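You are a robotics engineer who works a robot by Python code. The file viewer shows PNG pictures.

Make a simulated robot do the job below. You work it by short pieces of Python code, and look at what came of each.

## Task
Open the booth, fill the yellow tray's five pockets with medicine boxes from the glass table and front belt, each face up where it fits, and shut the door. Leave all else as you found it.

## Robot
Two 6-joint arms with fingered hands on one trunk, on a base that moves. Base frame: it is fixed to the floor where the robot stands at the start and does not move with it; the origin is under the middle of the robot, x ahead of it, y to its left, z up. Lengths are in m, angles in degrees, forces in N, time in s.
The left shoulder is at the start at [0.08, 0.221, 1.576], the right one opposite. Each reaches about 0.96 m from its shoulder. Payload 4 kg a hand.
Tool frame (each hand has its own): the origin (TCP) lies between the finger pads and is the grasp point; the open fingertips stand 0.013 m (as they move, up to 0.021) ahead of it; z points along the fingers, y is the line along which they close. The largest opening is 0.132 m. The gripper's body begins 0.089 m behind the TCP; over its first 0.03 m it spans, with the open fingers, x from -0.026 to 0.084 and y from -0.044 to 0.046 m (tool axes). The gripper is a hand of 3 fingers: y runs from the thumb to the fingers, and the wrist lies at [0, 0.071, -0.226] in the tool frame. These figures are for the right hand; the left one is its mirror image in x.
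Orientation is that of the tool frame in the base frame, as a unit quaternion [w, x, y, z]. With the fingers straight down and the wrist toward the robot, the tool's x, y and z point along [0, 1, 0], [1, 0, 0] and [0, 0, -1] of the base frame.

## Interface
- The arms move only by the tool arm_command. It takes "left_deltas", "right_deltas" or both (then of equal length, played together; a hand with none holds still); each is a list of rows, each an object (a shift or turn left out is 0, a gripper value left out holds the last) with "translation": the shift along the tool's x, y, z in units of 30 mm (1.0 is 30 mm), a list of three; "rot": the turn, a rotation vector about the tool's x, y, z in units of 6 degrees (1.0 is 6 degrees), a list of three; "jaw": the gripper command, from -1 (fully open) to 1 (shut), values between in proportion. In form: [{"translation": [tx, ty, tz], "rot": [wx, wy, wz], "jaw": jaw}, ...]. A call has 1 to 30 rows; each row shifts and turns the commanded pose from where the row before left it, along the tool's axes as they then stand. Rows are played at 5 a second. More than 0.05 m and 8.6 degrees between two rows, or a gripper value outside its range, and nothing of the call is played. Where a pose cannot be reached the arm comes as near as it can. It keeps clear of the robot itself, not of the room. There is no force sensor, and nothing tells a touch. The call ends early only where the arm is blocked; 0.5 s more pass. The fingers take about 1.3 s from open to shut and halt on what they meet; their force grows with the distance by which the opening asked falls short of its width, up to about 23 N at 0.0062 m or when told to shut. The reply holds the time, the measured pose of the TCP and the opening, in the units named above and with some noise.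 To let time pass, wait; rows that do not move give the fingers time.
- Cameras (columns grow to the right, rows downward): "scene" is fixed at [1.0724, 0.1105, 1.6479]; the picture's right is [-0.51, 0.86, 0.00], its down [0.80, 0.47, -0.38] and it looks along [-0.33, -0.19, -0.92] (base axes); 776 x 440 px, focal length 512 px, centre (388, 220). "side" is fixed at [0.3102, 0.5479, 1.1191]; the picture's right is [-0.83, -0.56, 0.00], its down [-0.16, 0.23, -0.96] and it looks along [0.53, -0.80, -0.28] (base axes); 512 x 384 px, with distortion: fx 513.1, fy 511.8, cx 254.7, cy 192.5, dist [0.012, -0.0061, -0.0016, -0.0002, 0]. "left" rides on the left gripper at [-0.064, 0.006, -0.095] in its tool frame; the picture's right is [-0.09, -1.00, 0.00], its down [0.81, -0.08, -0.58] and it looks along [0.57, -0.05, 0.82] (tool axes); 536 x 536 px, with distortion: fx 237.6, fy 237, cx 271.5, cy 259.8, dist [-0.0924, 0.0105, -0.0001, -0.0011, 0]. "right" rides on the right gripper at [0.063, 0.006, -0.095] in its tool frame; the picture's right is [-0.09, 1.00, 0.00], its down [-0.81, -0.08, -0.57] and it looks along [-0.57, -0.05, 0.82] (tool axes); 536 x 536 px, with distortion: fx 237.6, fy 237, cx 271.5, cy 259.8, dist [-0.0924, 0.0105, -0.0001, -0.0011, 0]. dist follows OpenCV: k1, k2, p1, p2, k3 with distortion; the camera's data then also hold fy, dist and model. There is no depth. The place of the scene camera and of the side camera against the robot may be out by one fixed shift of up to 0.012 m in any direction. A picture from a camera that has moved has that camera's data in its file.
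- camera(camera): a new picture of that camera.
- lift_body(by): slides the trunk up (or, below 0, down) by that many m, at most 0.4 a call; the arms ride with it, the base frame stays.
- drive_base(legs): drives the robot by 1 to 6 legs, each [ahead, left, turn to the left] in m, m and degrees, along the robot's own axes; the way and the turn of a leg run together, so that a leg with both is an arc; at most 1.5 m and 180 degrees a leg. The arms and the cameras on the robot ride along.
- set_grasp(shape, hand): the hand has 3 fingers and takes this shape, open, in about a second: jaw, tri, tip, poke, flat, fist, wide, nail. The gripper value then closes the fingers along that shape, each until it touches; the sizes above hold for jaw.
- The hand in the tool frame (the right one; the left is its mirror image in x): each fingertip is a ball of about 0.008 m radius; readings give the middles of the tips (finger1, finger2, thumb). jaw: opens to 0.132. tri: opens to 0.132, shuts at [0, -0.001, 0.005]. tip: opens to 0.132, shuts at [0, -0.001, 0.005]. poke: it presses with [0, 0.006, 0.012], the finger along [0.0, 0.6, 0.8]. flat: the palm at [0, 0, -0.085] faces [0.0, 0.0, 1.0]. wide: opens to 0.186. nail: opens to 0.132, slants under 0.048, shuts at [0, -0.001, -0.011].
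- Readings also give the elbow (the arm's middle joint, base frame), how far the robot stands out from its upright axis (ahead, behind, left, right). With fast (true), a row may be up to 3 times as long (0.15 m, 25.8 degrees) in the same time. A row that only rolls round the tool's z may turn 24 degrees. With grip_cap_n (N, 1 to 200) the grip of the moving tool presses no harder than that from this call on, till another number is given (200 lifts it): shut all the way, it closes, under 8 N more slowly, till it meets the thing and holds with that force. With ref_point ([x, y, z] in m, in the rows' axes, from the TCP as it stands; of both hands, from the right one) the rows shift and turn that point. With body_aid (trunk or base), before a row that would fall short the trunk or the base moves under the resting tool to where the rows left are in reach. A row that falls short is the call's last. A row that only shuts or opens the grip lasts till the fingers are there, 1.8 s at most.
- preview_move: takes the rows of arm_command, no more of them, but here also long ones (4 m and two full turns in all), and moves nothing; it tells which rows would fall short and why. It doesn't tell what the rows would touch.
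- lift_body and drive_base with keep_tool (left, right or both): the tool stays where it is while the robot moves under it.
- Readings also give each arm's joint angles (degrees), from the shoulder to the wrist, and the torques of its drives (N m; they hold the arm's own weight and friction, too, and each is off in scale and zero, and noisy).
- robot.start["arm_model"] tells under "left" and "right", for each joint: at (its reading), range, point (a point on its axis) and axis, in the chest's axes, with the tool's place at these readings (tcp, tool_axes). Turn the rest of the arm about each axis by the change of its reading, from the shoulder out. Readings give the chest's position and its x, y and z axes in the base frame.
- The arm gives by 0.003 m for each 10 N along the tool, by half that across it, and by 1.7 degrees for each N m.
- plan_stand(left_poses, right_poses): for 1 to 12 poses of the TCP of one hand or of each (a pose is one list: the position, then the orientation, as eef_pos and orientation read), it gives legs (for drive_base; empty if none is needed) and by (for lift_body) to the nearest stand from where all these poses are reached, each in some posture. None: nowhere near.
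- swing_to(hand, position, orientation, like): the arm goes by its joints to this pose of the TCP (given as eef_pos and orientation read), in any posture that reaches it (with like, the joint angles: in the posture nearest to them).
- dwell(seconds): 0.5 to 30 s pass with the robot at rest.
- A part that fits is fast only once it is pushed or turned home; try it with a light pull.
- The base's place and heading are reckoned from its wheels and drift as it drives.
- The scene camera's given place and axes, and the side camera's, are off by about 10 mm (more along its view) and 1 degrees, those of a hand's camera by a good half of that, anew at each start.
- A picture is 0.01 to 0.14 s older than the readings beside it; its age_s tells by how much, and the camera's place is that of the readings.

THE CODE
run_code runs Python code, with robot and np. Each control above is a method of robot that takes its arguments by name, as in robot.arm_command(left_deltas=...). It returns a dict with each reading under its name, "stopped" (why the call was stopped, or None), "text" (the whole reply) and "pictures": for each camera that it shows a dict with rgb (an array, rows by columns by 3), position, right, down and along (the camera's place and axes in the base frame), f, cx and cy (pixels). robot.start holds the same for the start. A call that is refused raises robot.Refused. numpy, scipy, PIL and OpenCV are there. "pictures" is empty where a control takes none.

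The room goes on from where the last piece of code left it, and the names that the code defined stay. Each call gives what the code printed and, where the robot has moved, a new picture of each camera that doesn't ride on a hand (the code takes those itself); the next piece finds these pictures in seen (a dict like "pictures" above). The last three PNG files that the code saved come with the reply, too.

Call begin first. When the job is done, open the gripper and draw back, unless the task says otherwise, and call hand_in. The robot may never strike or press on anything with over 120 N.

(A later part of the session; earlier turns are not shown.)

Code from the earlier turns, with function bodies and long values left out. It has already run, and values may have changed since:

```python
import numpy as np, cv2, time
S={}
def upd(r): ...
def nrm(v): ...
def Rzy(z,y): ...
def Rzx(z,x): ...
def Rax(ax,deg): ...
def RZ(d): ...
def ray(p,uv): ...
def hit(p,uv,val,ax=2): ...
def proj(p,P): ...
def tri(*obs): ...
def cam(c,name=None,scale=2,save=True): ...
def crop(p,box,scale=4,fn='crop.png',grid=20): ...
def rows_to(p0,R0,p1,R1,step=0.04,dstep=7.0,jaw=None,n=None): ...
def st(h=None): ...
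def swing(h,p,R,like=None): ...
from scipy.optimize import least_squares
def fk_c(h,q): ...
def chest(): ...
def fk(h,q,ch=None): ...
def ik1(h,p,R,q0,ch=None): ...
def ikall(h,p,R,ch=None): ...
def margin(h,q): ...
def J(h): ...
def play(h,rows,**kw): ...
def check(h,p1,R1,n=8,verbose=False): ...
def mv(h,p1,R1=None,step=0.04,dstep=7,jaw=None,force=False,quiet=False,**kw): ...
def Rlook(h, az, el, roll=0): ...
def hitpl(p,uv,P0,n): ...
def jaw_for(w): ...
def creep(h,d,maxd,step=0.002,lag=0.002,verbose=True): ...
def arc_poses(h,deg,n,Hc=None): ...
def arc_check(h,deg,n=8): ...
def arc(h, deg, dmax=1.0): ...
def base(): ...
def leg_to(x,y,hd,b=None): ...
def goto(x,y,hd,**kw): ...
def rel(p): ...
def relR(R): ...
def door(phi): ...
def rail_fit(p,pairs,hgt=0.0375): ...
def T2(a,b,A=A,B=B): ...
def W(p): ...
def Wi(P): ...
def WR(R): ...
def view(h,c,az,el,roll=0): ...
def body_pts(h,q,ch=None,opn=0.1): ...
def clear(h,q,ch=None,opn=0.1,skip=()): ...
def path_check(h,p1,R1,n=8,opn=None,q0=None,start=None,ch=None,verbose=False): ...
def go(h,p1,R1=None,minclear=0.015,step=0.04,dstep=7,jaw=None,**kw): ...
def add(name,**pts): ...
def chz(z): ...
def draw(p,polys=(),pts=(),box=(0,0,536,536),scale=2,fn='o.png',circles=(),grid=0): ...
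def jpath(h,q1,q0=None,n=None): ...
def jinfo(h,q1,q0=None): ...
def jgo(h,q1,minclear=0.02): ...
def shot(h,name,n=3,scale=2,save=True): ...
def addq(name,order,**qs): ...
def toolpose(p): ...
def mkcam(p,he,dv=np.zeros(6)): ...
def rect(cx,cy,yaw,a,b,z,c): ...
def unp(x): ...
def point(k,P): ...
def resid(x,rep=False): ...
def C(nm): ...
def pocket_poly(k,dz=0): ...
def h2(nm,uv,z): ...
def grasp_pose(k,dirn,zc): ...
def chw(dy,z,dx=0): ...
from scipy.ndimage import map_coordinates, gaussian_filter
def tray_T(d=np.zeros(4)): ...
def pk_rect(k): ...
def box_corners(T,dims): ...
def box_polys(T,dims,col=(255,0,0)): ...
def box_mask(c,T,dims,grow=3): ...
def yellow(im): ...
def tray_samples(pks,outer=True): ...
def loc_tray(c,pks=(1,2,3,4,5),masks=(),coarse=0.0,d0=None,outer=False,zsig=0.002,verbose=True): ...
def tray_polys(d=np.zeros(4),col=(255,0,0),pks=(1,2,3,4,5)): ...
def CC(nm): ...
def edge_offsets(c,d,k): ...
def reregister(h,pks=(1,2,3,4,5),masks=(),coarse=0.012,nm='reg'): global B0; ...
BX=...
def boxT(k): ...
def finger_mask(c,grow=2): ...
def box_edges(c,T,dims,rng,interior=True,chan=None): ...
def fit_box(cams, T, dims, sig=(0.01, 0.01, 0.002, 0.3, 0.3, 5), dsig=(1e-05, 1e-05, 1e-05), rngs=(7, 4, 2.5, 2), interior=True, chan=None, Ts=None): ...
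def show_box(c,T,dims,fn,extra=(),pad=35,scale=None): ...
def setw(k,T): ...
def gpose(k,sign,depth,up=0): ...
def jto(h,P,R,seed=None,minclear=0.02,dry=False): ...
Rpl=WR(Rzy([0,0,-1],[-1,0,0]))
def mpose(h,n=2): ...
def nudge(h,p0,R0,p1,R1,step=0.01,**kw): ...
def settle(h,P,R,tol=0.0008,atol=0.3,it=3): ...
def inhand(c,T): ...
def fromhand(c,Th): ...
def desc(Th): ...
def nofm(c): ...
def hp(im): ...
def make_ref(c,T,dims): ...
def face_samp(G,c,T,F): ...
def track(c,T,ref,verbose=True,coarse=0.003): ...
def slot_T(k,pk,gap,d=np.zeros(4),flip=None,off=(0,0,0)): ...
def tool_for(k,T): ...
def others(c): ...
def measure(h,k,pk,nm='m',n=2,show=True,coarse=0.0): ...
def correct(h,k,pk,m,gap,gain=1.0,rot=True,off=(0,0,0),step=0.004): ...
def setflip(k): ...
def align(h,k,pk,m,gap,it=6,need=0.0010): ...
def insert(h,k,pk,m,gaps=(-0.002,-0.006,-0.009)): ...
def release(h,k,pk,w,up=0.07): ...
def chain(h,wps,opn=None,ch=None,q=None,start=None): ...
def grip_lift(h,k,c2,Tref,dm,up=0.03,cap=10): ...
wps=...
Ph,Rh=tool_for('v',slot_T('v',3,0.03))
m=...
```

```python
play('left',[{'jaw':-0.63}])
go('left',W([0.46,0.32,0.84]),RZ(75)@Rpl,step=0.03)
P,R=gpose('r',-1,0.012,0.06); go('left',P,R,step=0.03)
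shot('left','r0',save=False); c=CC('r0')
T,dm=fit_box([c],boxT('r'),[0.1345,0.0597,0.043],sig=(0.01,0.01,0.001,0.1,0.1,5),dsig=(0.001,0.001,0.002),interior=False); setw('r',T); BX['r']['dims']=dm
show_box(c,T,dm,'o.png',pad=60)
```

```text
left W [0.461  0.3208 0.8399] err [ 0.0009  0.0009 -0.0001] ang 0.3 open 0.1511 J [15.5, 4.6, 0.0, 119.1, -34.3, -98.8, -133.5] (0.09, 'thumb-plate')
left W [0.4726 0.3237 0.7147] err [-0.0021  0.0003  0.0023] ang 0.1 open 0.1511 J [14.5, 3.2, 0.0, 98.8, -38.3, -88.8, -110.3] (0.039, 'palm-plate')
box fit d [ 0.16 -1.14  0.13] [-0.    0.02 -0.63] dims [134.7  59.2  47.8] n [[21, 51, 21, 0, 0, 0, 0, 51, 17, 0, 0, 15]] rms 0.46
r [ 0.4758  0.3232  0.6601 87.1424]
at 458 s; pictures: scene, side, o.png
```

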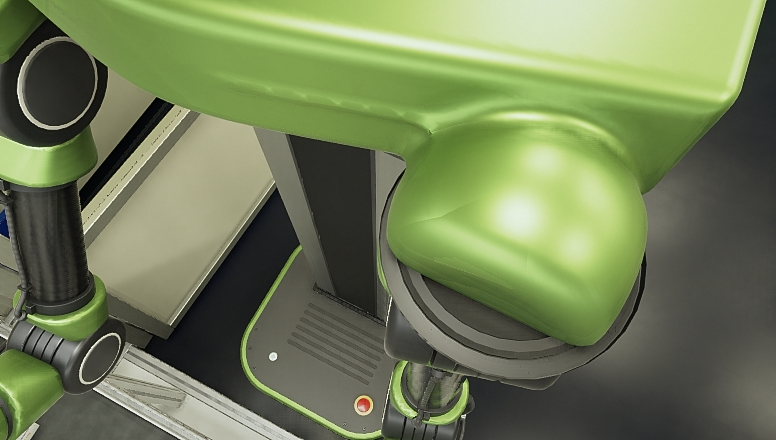

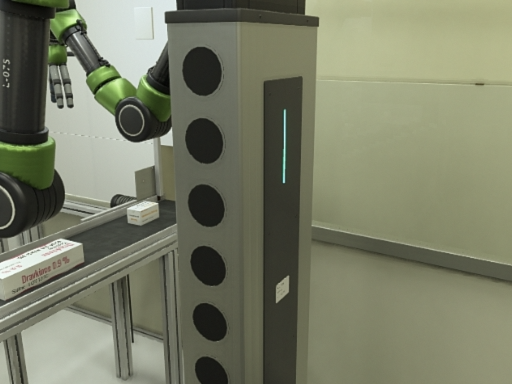

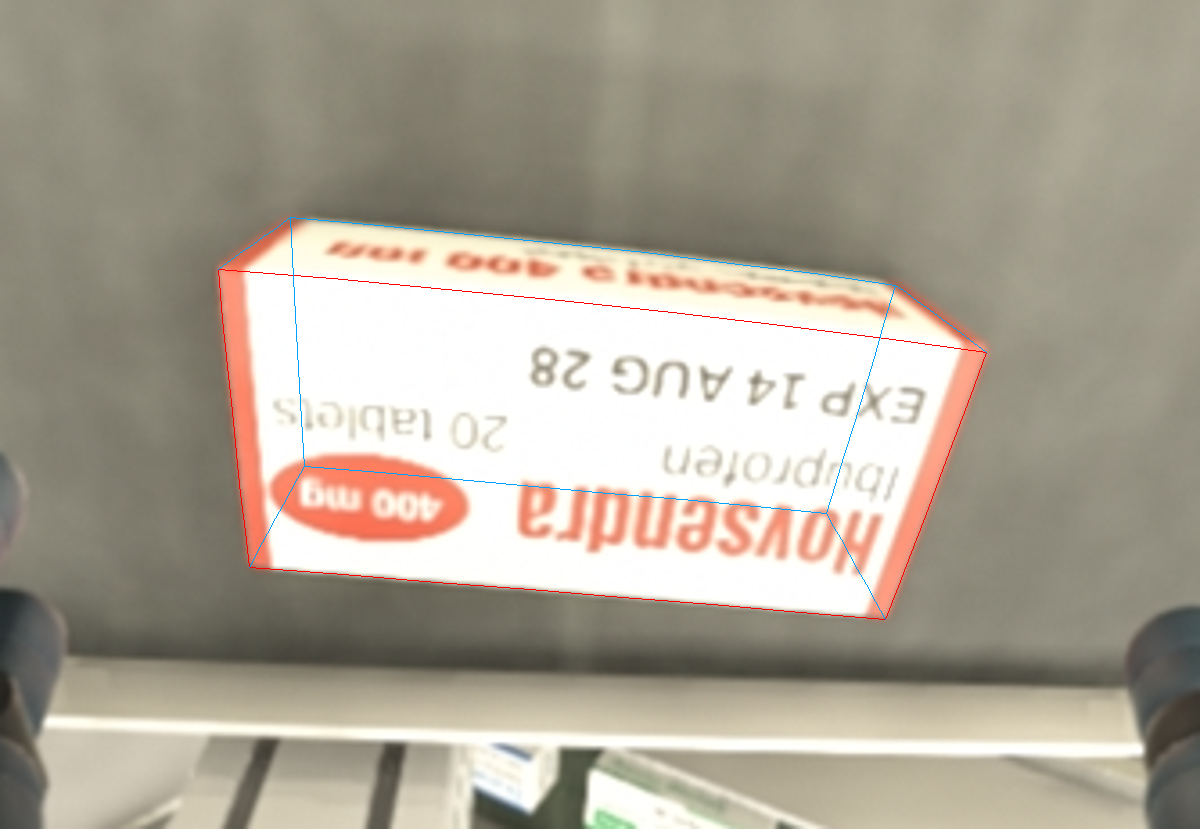

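```python
BX['r']['dims']=np.array([0.1345,0.060,0.044])
P,R=gpose('r',-1,0.012,0.025); go('left',P,R,step=0.015); settle('left',P,R,it=1)
P,R=gpose('r',-1,0.012,0.0); go('left',P,R,step=0.008); settle('left',P,R,it=1)
shot('left','r2',save=False); c2=nofm(CC('r2')); print(c2['tips'])
Tref,dm=fit_box([c2],boxT('r'),BX['r']['dims'],sig=(0.005,0.005,0.003,0.1,0.1,3),dsig=(0.0003,0.001,0.001),rngs=(4,2,1.5),interior=False); desc(inhand(c2,Tref)); print(Wi(Tref[0]))
show_box(c2,Tref,dm,'o.png',pad=40)
```

```text
left W [0.4774 0.322  0.6773] err [ 0.0018 -0.001  -0.0003] ang 0.4 open 0.1511 J [14.5, 3.5, 0.0, 92.3, -37.9, -83.6, -106.8] (0.038, 'palm-plate')
settled 1 err mm [-0.2  0.7 -2.2] deg 0.48
left W [0.4743 0.3247 0.6535] err [-0.0016  0.0013  0.0009] ang 0.4 open 0.1511 J [14.4, 3.2, 0.0, 88.7, -38.8, -80.2, -104.6] (0.022, 'thumb-belt')
settled 1 err mm [ 1.7 -0.6 -0.6] deg 0.28
[[-0.0122  0.0836 -0.0007]
 [ 0.0118  0.0841 -0.0012]
 [-0.0002 -0.0851 -0.002 ]]
box fit d [ 0.5   0.3  -0.59] [ 0.   -0.    0.16] dims [134.5  59.9  43.9] n [[21, 51, 21, 0, 0, 0, 0, 51, 14, 0, 0, 15]] rms 0.15
in hand mm [-1.9 -1.6 -7.4] rot(tool xyz) [-0.26  0.06 -0.03]
[0.4755 0.3237 0.6595]
at 467 s; pictures: scene, side, o.png
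```

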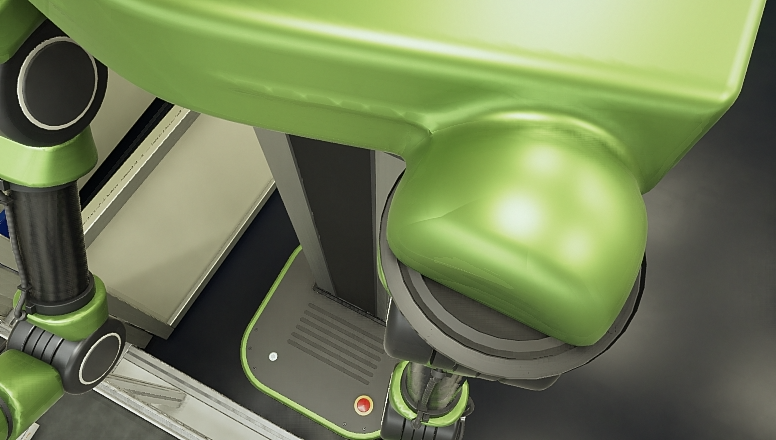

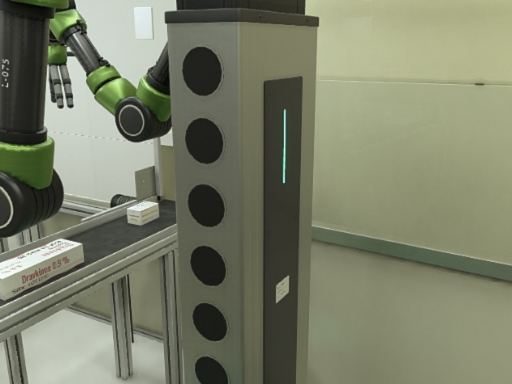

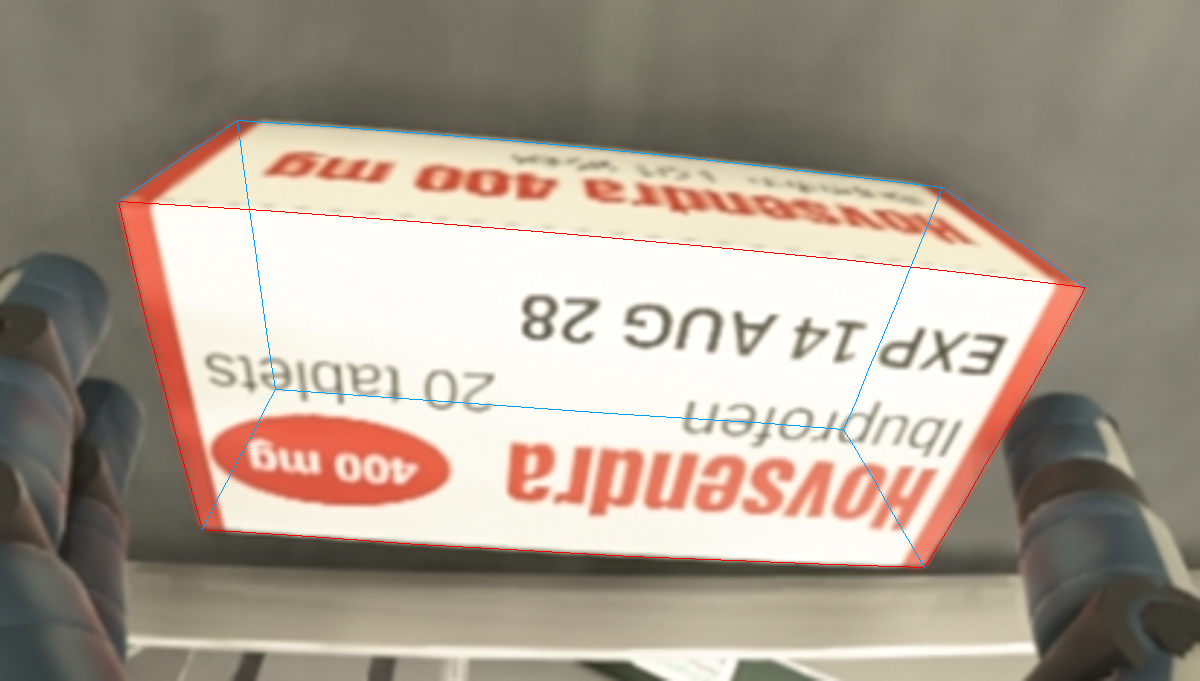

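```python
grip_lift('left','r',c2,Tref,dm)
Ph,Rh=tool_for('r',slot_T('r',2,0.03))
wps=[(W([0.46,0.32,0.83]),RZ(80)@Rpl),(W([0.47,0.29,0.96]),RZ(45)@Rpl),(W([0.72,0.05,0.98]),RZ(8)@Rpl),(Ph,Rh),(Ph-[0,0,0.04],Rh)]
chain('left',wps)
```

```text
0.129 [[-0.012, 0.073, 0.0048], [0.0118, 0.073, 0.005], [0.0002, -0.0767, 0.0036]]
track d [-0.68 -0.61 -1.4 ] [-0.01  0.22  0.03] rms 0.19
in hand mm [-1.2 -0.9 -6. ] rot(tool xyz) [-0.48  0.08 -0.06]
left W [0.4764 0.3222 0.6829] err [-0.0008 -0.0004  0.0005] ang 0.2 open 0.129 J [14.2, 3.4, 0.0, 93.3, -38.5, -84.5, -107.1] (0.025, 'fing-belt')
0.129
track d [-0.05  0.   -0.21] [-0.11  0.13  0.01] rms 0.19
in hand mm [-1.2 -0.9 -5.8] rot(tool xyz) [-0.61  0.18 -0.07]
[0.46 0.32 0.83] {'err': 0.0, 'margin': 15.0, 'jump': 3, 'clear': (0.039, 'palm-plate'), 'q': array([  15.,    5.,    0.,  117.,  -36., -100., -128.])}
[0.47 0.29 0.96] {'err': 0.0, 'margin': 6.2, 'jump': 5, 'clear': (0.094, 'thumb-plate'), 'q': array([  14.,   14.,    0.,  132.,  -20., -109., -162.])}
[0.72 0.05 0.98] {'err': 0.0, 'margin': 7.1, 'jump': 9, 'clear': (0.119, 'thumb-plate'), 'q': array([ -11.,   44.,    0.,   83.,  -12.,  -88., -165.])}
[0.7803 0.0255 0.9124] {'err': 0.0, 'margin': 4.1, 'jump': 3, 'clear': (0.07, 'fing-table'), 'q': array([ -11.,   49.,    0.,   60.,   -9.,  -70., -168.])}
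[0.7803 0.0255 0.8724] {'err': 0.0, 'margin': 4.2, 'jump': 1, 'clear': (0.03, 'fing-table'), 'q': array([ -11.,   47.,    0.,   57.,   -9.,  -64., -167.])}
at 472 s; pictures: scene, side, o.png
```

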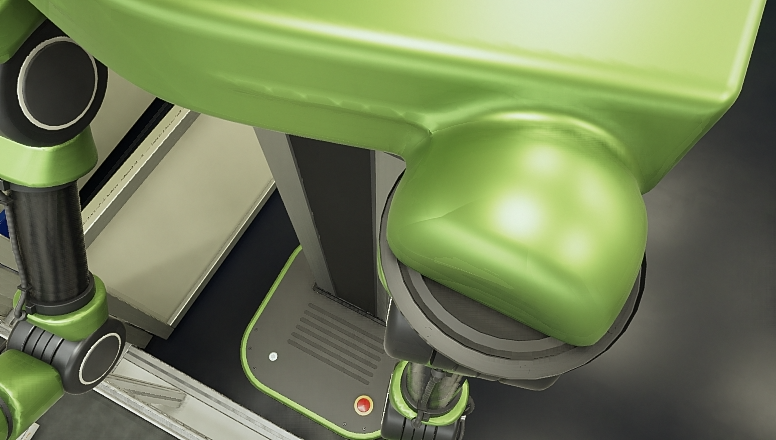

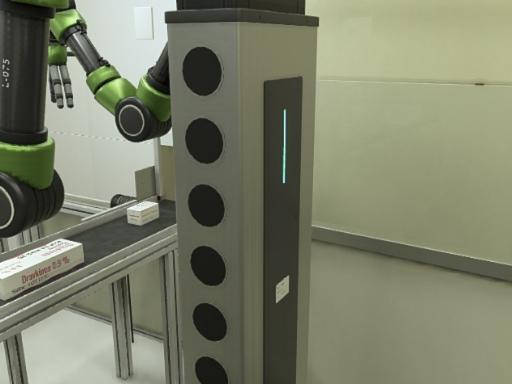

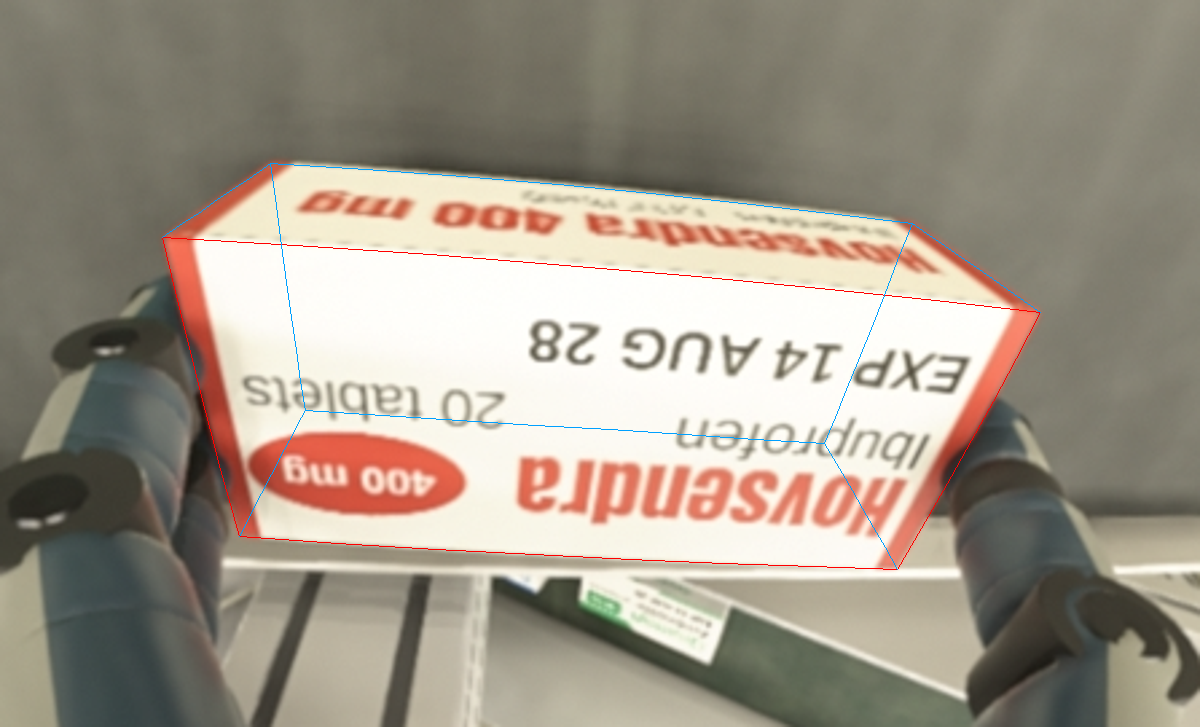

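```python
def loc_tray(c,pks=(1,2,3,4,5),masks=(),coarse=0.0,d0=None,outer=True,zsig=0.002,verbose=True):
    im=c['rgb']; G=gaussian_filter(im[...,1].astype(float)+0.3*im[...,0],0.6); Y=gaussian_filter(im[...,0].astype(float)-im[...,2],0.6)*0.5
    mk=np.ones((536,536),np.uint8)
    for m in masks: mk=mk*(1-m)
    ye=yellow(im).astype(np.uint8); ok=cv2.erode(ye,np.ones((3,3),np.uint8))*mk; nok=(1-ye)*mk
    Pt,Tt,Nt,kind=tray_samples(pks,outer); out=kind==1
    def geo(d):
        o,R=tray_T(d); Pw=Pt@R.T+o; uv=proj(c,Pw); t=proj(c,Pw+Tt@R.T*1e-3)-uv; nn=proj(c,Pw+Nt@R.T*1e-3)-uv
        n2=np.column_stack([t[:,1],-t[:,0]]); n2/=np.linalg.norm(n2,axis=1)[:,None]; n2*=np.sign((n2*nn).sum(1))[:,None]
        V=Pw-c['position']; front=((V@c['along'])>0.5*np.linalg.norm(V,axis=1))&(~out|((V*(Nt@R.T)).sum(1)>0.005))
        return uv,n2,front
    def samp(A,uv,order=1): return map_coordinates(A,[uv[...,1],uv[...,0]],order=order,mode='constant',cval=0)
    def valid(E,n2): return np.where(out,(samp(ok,E-3.5*n2,0)>0)&(samp(nok,E+3.5*n2,0)>0),(samp(ok,E-2*n2,0)>0)&(samp(ok,E+2*n2,0)>0))
    d=np.zeros(4) if d0 is None else np.array(d0,float)
    if coarse:
        best=(-1,d)
        for yw in (-1,0,1):
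          for dx in np.arange(-coarse,coarse+1e-6,0.002):
            for dy in np.arange(-coarse,coarse+1e-6,0.002):
                dd=d+[dx,dy,yw,0]; uv,n2,fr=geo(dd); v=valid(uv,n2)&fr
                sc=np.clip(np.where(out,samp(Y,uv-1.5*n2)-samp(Y,uv+1.5*n2),samp(G,uv-1.5*n2)-samp(G,uv+1.5*n2)),0,40)[v].sum()
                if sc>best[0]: best=(sc,dd)
        d=best[1]
    for rng in (4,2.5,2):
        uv,n2,fr=geo(d); s=np.arange(-rng,rng+.01,0.25); U=uv[:,None]+s[None,:,None]*n2[:,None]
        g=np.where(out[:,None],samp(Y,U-0.5*n2[:,None],3)-samp(Y,U+0.5*n2[:,None],3),samp(G,U-0.5*n2[:,None],3)-samp(G,U+0.5*n2[:,None],3)); i=g.argmax(1); gm=g.max(1)
        E=uv+s[i][:,None]*n2
        v=fr&(gm>5)&(i>0)&(i<len(s)-1)&valid(E,n2)&(E.min(1)>4)&(E.max(1)<531)
        def f(x): return np.r_[(((geo(x)[0]-E)*n2).sum(1)*np.where(out,0.7,1))[v]/0.5,x[3]/zsig*4,x[:2]/0.01,x[2]/2]
        so=least_squares(f,d,loss='soft_l1',x_scale=[1e-3,1e-3,.3,1e-3]); d=so.x
    res=((geo(d)[0]-E)*n2).sum(1); ny=int((v&(np.abs(Nt[:,1])>.5)).sum())
    if verbose: print('tray d(mm,mm,deg,mm)',(d*[1000,1000,1,1000]).round(2),'n',int(v.sum()),'ny',ny,'outer',int((v&out).sum()),'outer res',res[v&out].mean().round(2) if (v&out).any() else None,'rms px',np.sqrt((res[v]**2).mean()).round(2))
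    return d
for nm,pk in [('after',(1,2,5)),('reg',(1,2,3,4,5))]:
    c=CC(nm); loc_tray(c,pk,[finger_mask(c)]+(others(c) if nm=='after' else []),outer=False); loc_tray(c,pk,[finger_mask(c)]+(others(c) if nm=='after' else []))
for P,R in wps[:3]: go('left',P,R,step=0.03,dstep=6)
go('left',Ph,Rh,step=0.02)
m=measure('left','r',2)
m=align('left','r',2,m,0.012,it=1)
m=align('left','r',2,m,0.003)
```

```text
tray d(mm,mm,deg,mm) [ 0.36  0.56 -0.1  -0.63] n 157 ny 107 outer 0 outer res None rms px 0.3
tray d(mm,mm,deg,mm) [ 0.3   0.5  -0.11 -0.05] n 265 ny 122 outer 108 outer res -0.62 rms px 0.51
tray d(mm,mm,deg,mm) [-0.    0.    0.   -0.05] n 323 ny 213 outer 0 outer res None rms px 0.21
tray d(mm,mm,deg,mm) [ 0.06 -0.14 -0.    0.15] n 395 ny 236 outer 72 outer res -0.49 rms px 0.34
left W [0.4602 0.3205 0.8285] err [ 0.0002  0.0005 -0.0015] ang 0.3 open 0.1295 J [15.3, 4.8, 0.0, 117.0, -36.1, -100.1, -128.7] (0.039, 'palm-plate')
left W [0.4705 0.29   0.9608] err [0.0005 0.0001 0.0008] ang 0.4 open 0.1295 J [14.8, 14.1, 0.0, 132.1, -20.1, -109.3, -162.3] (0.093, 'thumb-plate')
left W [0.7199 0.0484 0.9789] err [ 0.0001 -0.0016 -0.0011] ang 0.5 open 0.1286 J [-11.3, 43.0, 0.0, 84.4, -12.9, -88.8, -164.7] (0.119, 'thumb-plate')
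left W [0.7813 0.0258 0.912 ] err [ 0.001   0.0004 -0.0004] ang 0.6 open 0.1286 J [-11.1, 48.1, 0.0, 62.3, -7.9, -70.5, -168.5] (0.07, 'fing-table')
tray d(mm,mm,deg,mm) [ 0.35  0.55 -0.2   0.27] n 213 ny 116 outer 99 outer res -0.29 rms px 0.52
  bottom vs rim centre mm [ 1.5 -0.2 29.6] rot [-1.09  0.08 -0.07] margins B F L R [0.4 3.4 2.  1.7] slip 0.83 0.79
tray d(mm,mm,deg,mm) [ 0.55  0.38 -0.21 -0.38] n 202 ny 108 outer 103 outer res -0.35 rms px 0.73
  bottom vs rim centre mm [-0.7  0.8 11.6] rot [ 1.04  0.1  -0.06] margins B F L R [2.6 1.2 1.1 2.7] slip 0.4 1.34
tray d(mm,mm,deg,mm) [ 0.97  0.89 -0.16  0.31] n 183 ny 89 outer 87 outer res -0.39 rms px 0.66
  bottom vs rim centre mm [-0.6  0.5  2.7] rot [ 0.73 -0.15 -0.08] margins B F L R [2.6 1.3 1.4 2.3] slip 0.0 0.02
at 486 s; pictures: scene, side, m.png
```

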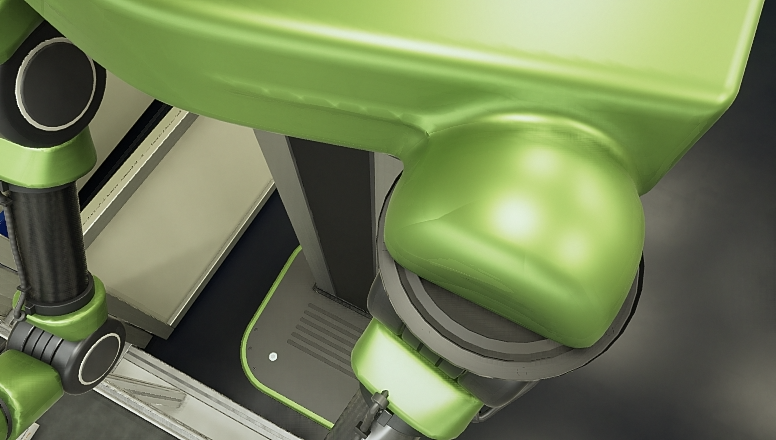

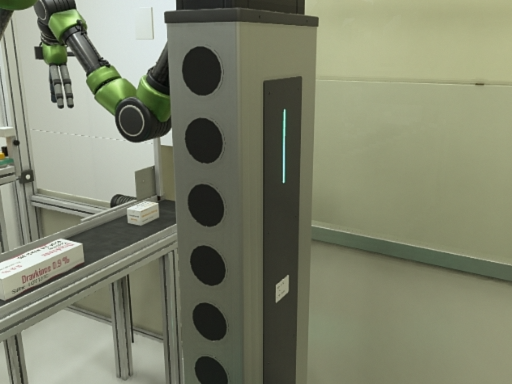

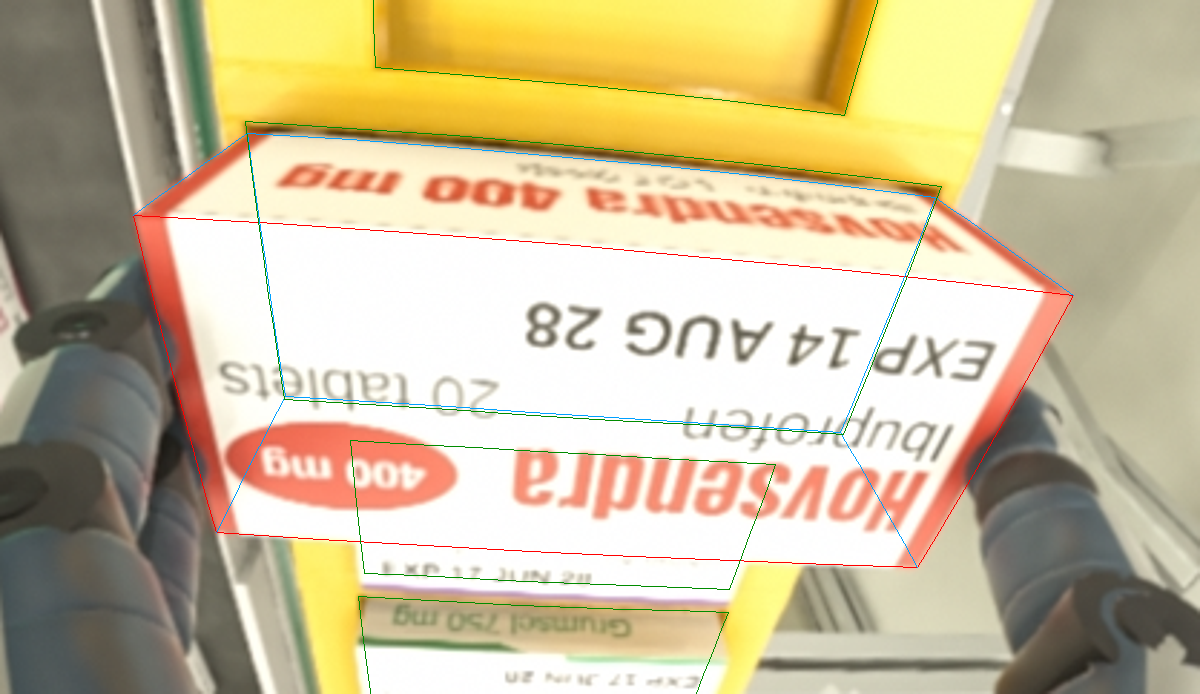

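```python
m=align('left','r',2,m,0.002,it=2,need=0.0013)
m=insert('left','r',2,m)
if m['e'][2]<-0.007:
    m=release('left','r',2,-0.6,up=0.08)
```

```text
tray d(mm,mm,deg,mm) [ 0.14 -0.3  -0.12  0.51] n 187 ny 96 outer 93 outer res -0.24 rms px 0.67
  bottom vs rim centre mm [-0.1  0.5  2.8] rot [0.   0.21 0.42] margins B F L R [1.8 1.7 1.  1.9] slip 0.02 0.01
tray d(mm,mm,deg,mm) [-0.53  0.18 -0.23  0.39] n 185 ny 98 outer 91 outer res -0.19 rms px 0.61
  bottom vs rim centre mm [ 0.2 -0.3  1.5] rot [ 0.07  0.32 -0.07] margins B F L R [1.7 2.1 2.1 1.6] slip 0.01 0.01
tray d(mm,mm,deg,mm) [-0.18  0.46 -0.21  0.87] n 174 ny 84 outer 86 outer res -0.24 rms px 0.63
  bottom vs rim centre mm [-0. -0. -2.] rot [ 0.02  0.26 -0.06] margins B F L R [1.9 1.9 1.9 1.8] slip 0.02 0.03
tray d(mm,mm,deg,mm) [-0.04  0.51 -0.19  0.19] n 179 ny 90 outer 86 outer res -0.32 rms px 0.64
  bottom vs rim centre mm [-0.1  0.1 -6. ] rot [ 0.01  0.27 -0.06] margins B F L R [2.  1.8 1.8 2. ] slip 0.0 0.01
tray d(mm,mm,deg,mm) [ 0.59  0.8  -0.22 -0.3 ] n 181 ny 91 outer 92 outer res -0.2 rms px 0.55
  bottom vs rim centre mm [-0.  -0.3 -8.8] rot [-0.    0.23 -0.06] margins B F L R [2.  1.9 2.1 1.6] slip 0.02 0.02
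open 0.1516 [[-0.0127, 0.0823, 0.0005], [0.0116, 0.0824, -0.0002], [0.0, -0.0835, -0.0011]]
tray d(mm,mm,deg,mm) [ 0.53  0.81 -0.22 -0.23] n 181 ny 90 outer 92 outer res -0.13 rms px 0.61
  bottom vs rim centre mm [  0.4   0.3 -11. ] rot [-0.05 -0.05 -0.15] margins B F L R [1.5 2.3 1.4 2.1] slip 2.47 0.3
left W [0.7804 0.0262 0.9544] err [0.0011 0.0002 0.0009] ang 0.3 open 0.1517 J [-11.1, 50.2, 0.0, 65.5, -7.4, -75.8, -169.1] (0.058, 'fing-table')
at 501 s; pictures: scene, side, m.png, rel.png, after.png
```

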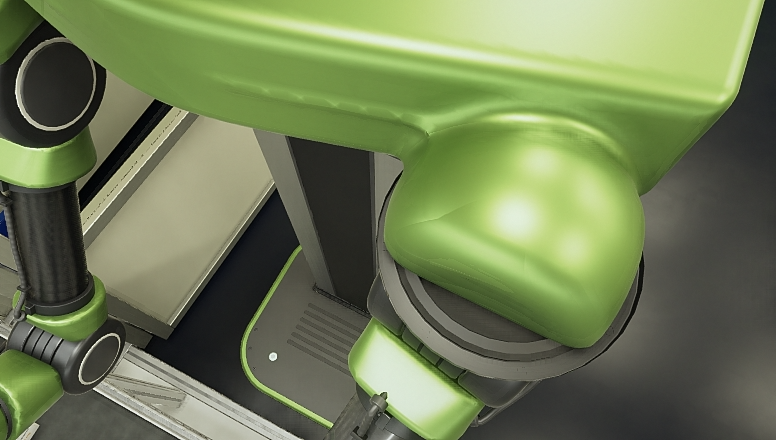

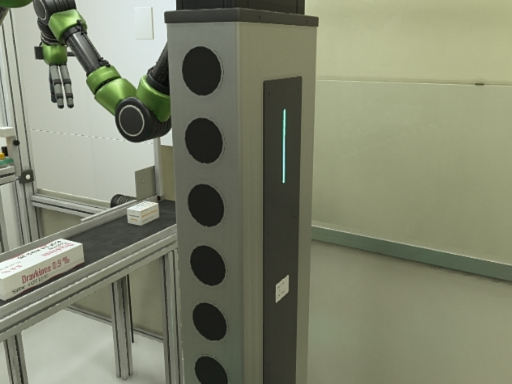

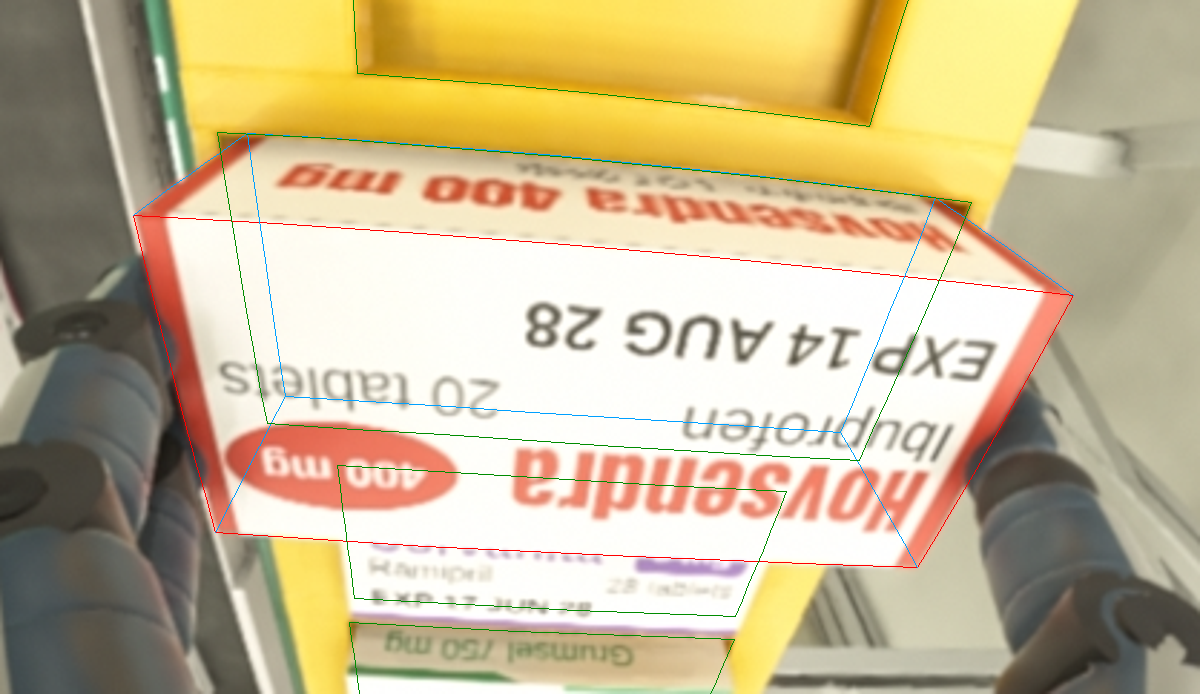

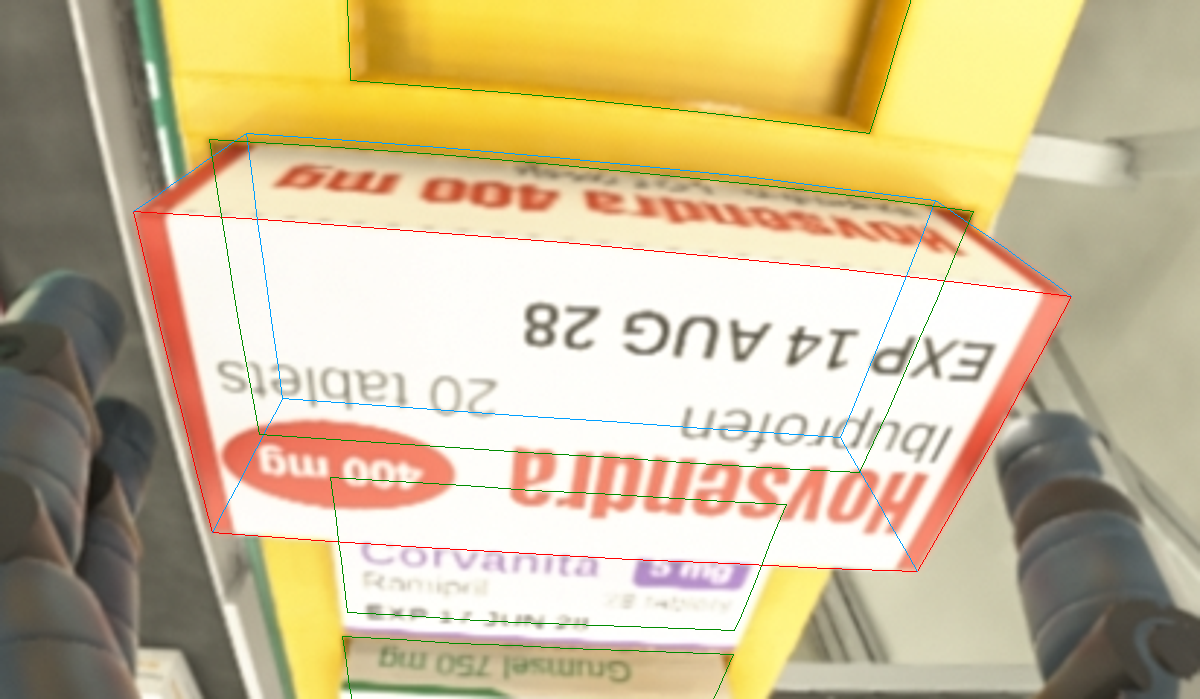

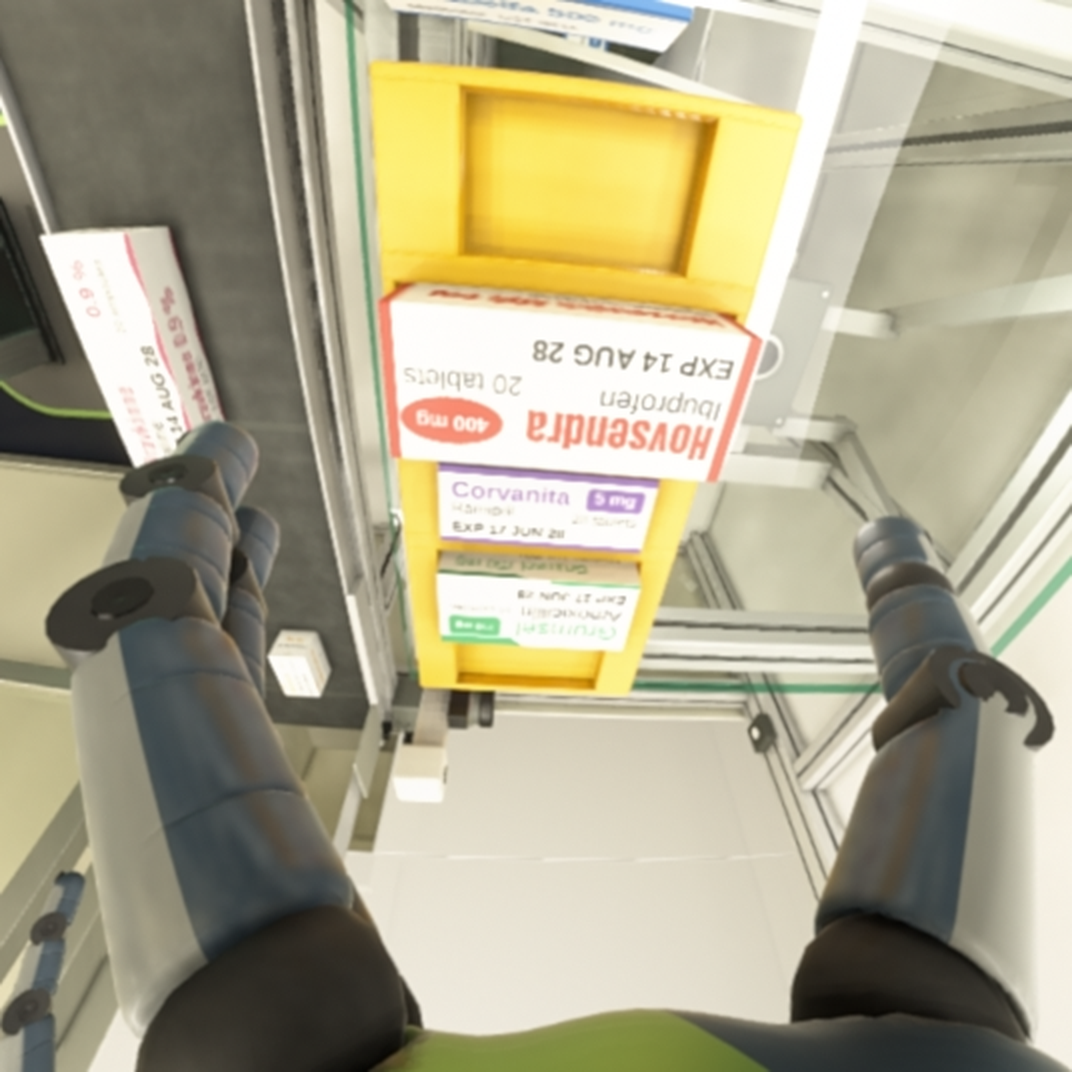

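```python
go('left',W([0.74,0.05,1.0]),RZ(8)@Rpl)
upd(robot.set_grasp(shape='jaw',hand='left'))
for q in ([0,-10,0,135,0,-60,-160],[0,-15,0,140,0,-80,-160],[0,-20,0,135,0,-80,-160]):
    q=np.array(q,float); p,R,pts=fk('left',q); print(q,Wi(p),'wrist',Wi(pts[5]),'elbow',Wi(pts[3]),jinfo('left',q)['clear'],[clear('left',q,chw(0.085,z)) for z in (1.278,1.2)])
wps=[(W([0.50,-0.40,0.85]),RZ(-60)@Rpl),gpose('s',1,0.012,0.06),gpose('s',1,0.012,0)]
chain('right',wps)
```

```text
left W [0.7393 0.0491 0.9992] err [-0.0006 -0.001  -0.0008] ang 0.4 open 0.1517 J [-10.7, 47.0, 0.0, 80.3, -12.1, -88.4, -164.8] (0.117, 'fing-table')
[   0.  -10.    0.  135.    0.  -60. -160.] [0.5152 0.1202 0.8974] wrist [0.3537 0.152  1.0672] elbow [0.0517 0.1534 0.9022] (0.067, 'thumb-table') [(0.075, 'elbow-ldoor'), (-0.002, 'thumb-plate')]
[   0.  -15.    0.  140.    0.  -80. -160.] [0.4148 0.1206 0.8562] wrist [0.321  0.1522 1.071 ] elbow [0.019  0.1535 0.9061] (0.037, 'thumb-plate') [(0.067, 'wrist-ldoor'), (0.067, 'wrist-ldoor')]
[   0.  -20.    0.  135.    0.  -80. -160.] [0.3679 0.1208 0.7949] wrist [0.3129 0.1522 1.0228] elbow [-0.0132  0.1537  0.9128] (0.013, 'thumb-table') [(0.065, 'wrist-ldoor'), (0.065, 'wrist-ldoor')]
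[ 0.5  -0.4   0.85] {'err': 0.0, 'margin': 9.9, 'jump': 3, 'clear': (0.113, 'thumb-sens2'), 'q': array([   7.,    8.,    0.,  117.,  -31.,  -97., -139.])}
[ 0.4861 -0.4726  0.7125] {'err': 0.0, 'margin': 19.8, 'jump': 4, 'clear': (0.048, 'thumb-hood'), 'q': array([  15.,    6.,    0.,   95.,  -38.,  -87., -111.])}
[ 0.4861 -0.4726  0.6525] {'err': 0.0, 'margin': 28.8, 'jump': 1, 'clear': (0.021, 'fing-belt'), 'q': array([  15.,    6.,    0.,   85.,  -38.,  -79., -105.])}
at 503 s; pictures: scene, side
```

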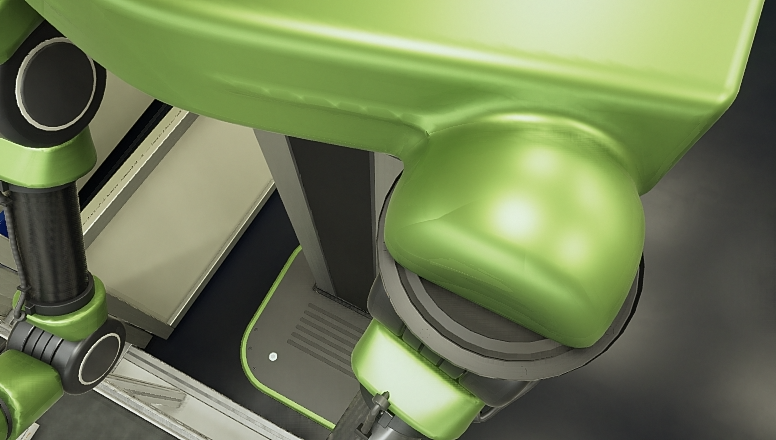

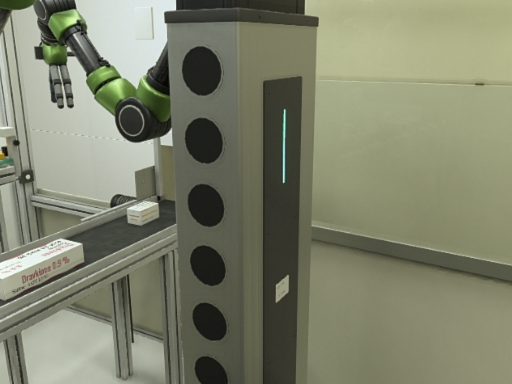

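```python
go('left',W([0.50,0.12,0.97]),RZ(20)@Rpl)
jgo('left',np.array([0,-15,0,140,0,-80,-160.]))
for P,R in wps[:2]: go('right',P,R,step=0.03)
shot('right','s0',save=False); c=CC('s0')
T,dm=fit_box([c],boxT('s'),[0.0848,0.0495,0.044],sig=(0.01,0.01,0.001,0.1,0.1,5),dsig=(0.001,0.001,0.001),interior=False); setw('s',T); BX['s']['dims']=dm
show_box(c,T,dm,'o.png',pad=80)
```

```text
left W [0.4996 0.1216 0.9697] err [-0.0006  0.0015 -0.0003] ang 0.1 open 0.1308 J [-8.8, 16.1, 0.0, 131.4, -19.5, -110.1, -163.9] (0.129, 'thumb-plate')
left W [0.4145 0.1212 0.8557] J [   0.1  -15.5    0.   140.3    0.   -79.4 -160. ] dq 0.6 (0.062, 'thumb-plate')
right W [ 0.4972 -0.3981  0.8482] err [-0.003   0.0015 -0.0018] ang 0.3 open 0.1313 J [6.9, 7.3, 0.0, 117.6, -31.0, -97.0, -138.9] (0.113, 'thumb-sens2')
right W [ 0.4871 -0.4729  0.7149] err [ 0.001  -0.0001  0.0024] ang 0.3 open 0.1313 J [15.2, 6.0, 0.0, 95.4, -37.8, -87.2, -111.0] (0.048, 'thumb-hood')
box fit d [0.35 0.25 0.59] [ 0.01  0.   -0.1 ] dims [85.  49.8 45.7] n [[17, 31, 17, 0, 0, 0, 0, 31, 16, 0, 0, 16]] rms 0.14
s [ 0.4858 -0.4722  0.6605 92.3697]
at 512 s; pictures: scene, side, o.png
```

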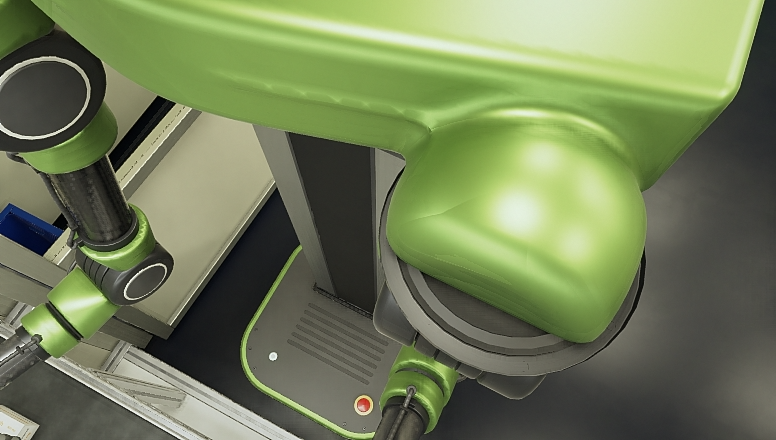

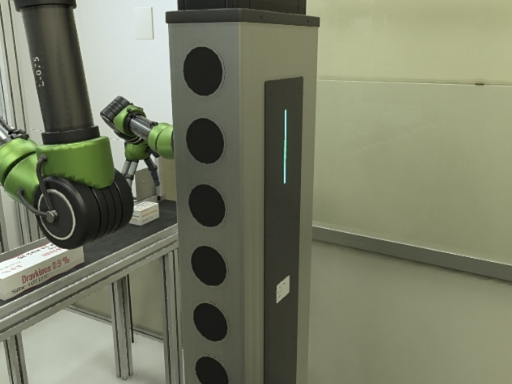

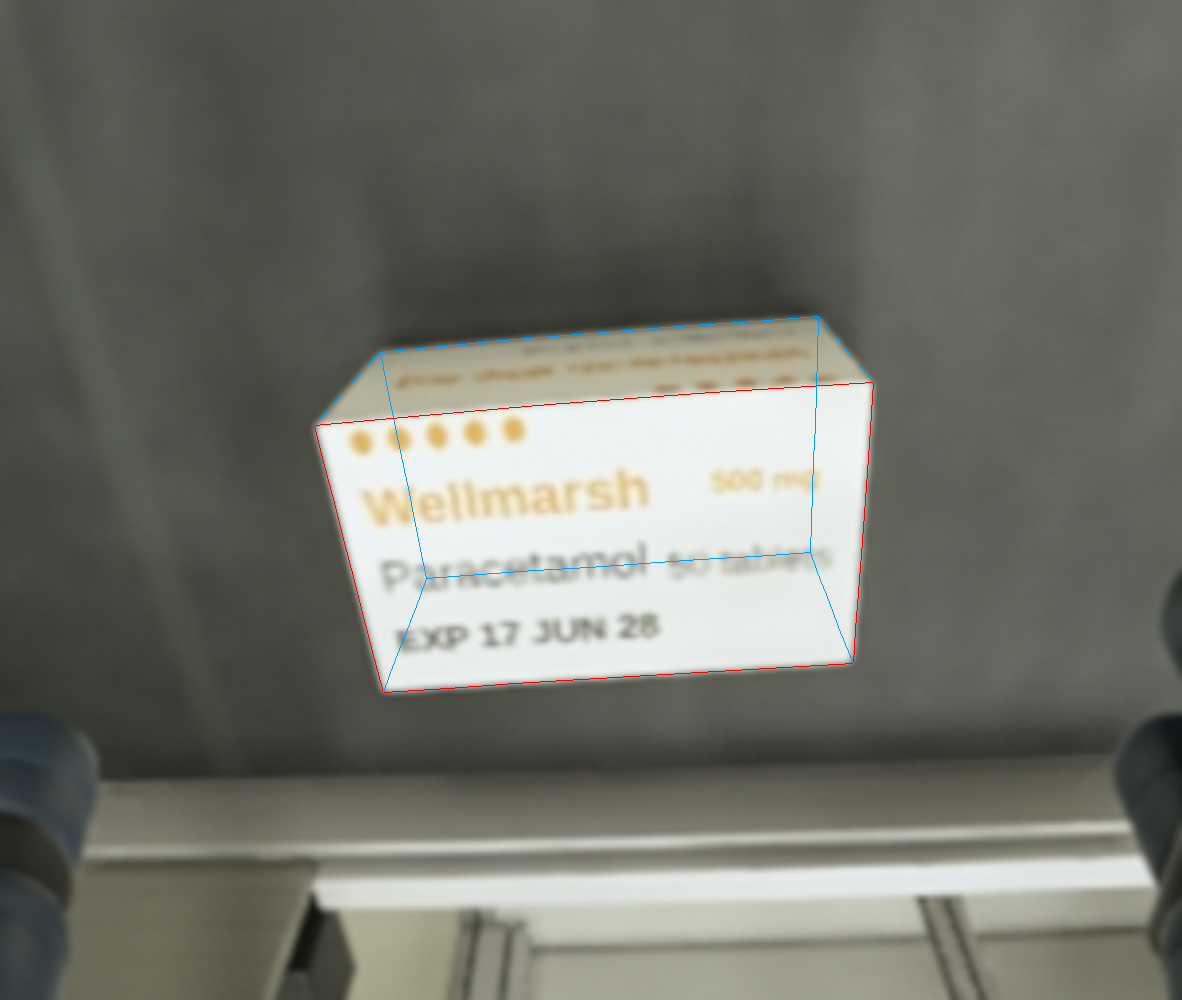

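```python
play('right',[{'jaw':jaw_for(0.103)}])
P,R=gpose('s',1,0.012,0.025); go('right',P,R,step=0.015); settle('right',P,R,it=1)
P,R=gpose('s',1,0.012,0.0); go('right',P,R,step=0.008); settle('right',P,R,it=1)
shot('right','s2',save=False); c2=nofm(CC('s2')); print(c2['tips'])
Tref,dm=fit_box([c2],boxT('s'),[0.0848,0.0496,0.0445],sig=(0.005,0.005,0.003,0.1,0.1,3),dsig=(0.0003,0.001,0.001),rngs=(4,2,1.5),interior=True); Th=inhand(c2,Tref); desc(Th); print(Wi(Tref[0]))
show_box(c2,Tref,dm,'o2.png',pad=40)
assert np.abs(Th[0][:2]).max()<0.003
grip_lift('right','s',c2,Tref,dm,up=0.05)
```

```text
right W [ 0.4869 -0.4705  0.6763] err [ 0.0008  0.0019 -0.0017] ang 0.3 open 0.1031 J [15.2, 5.7, 0.0, 89.7, -38.0, -82.8, -106.9] (0.047, 'fing-belt')
settled 1 err mm [ 0.3 -0.9  0.4] deg 0.38
right W [ 0.4858 -0.4719  0.6526] err [-0.0001  0.0004 -0.0004] ang 0.3 open 0.1031 J [15.5, 5.8, 0.0, 85.6, -38.1, -79.4, -105.1] (0.022, 'fing-belt')
settled 1 err mm [-0.8 -0.4  0.7] deg 0.33
[[ 0.0119  0.0587  0.0048]
 [-0.012   0.0591  0.0055]
 [ 0.0003 -0.0609  0.0037]]
box fit d [-0.2   0.08  0.04] [-0.03  0.    0.06] dims [84.8 50.  44.6] n [[18, 31, 18, 31, 0, 0, 0, 31, 15, 0, 0, 15]] rms 0.2
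in hand mm [-0.8  0.3 -6.8] rot(tool xyz) [0.18 0.1  0.22]
[ 0.4858 -0.4725  0.6606]
0.0784 [[0.0119, 0.0504, 0.0055], [-0.0121, 0.0506, 0.0048], [0.0, -0.0455, 0.0045]]
track d [ 1.78 -0.28 -0.05] [-0.16  0.01  0.2 ] rms 0.15
in hand mm [-1.   2.1 -6.7] rot(tool xyz) [ 0.2  -0.06  0.01]
right W [ 0.4855 -0.4735  0.7038] err [ 0.0006 -0.0008  0.0002] ang 0.0 open 0.0783 J [15.5, 5.7, 0.0, 94.2, -37.5, -86.0, -110.3] (0.029, 'thumb-belt')
0.0783
track d [-0.   -0.02 -0.01] [-0.06 -0.01  0.01] rms 0.17
in hand mm [-1.1  2.1 -6.7] rot(tool xyz) [ 0.18 -0.12  0.01]
at 528 s; pictures: scene, side, o2.png, o.png
```

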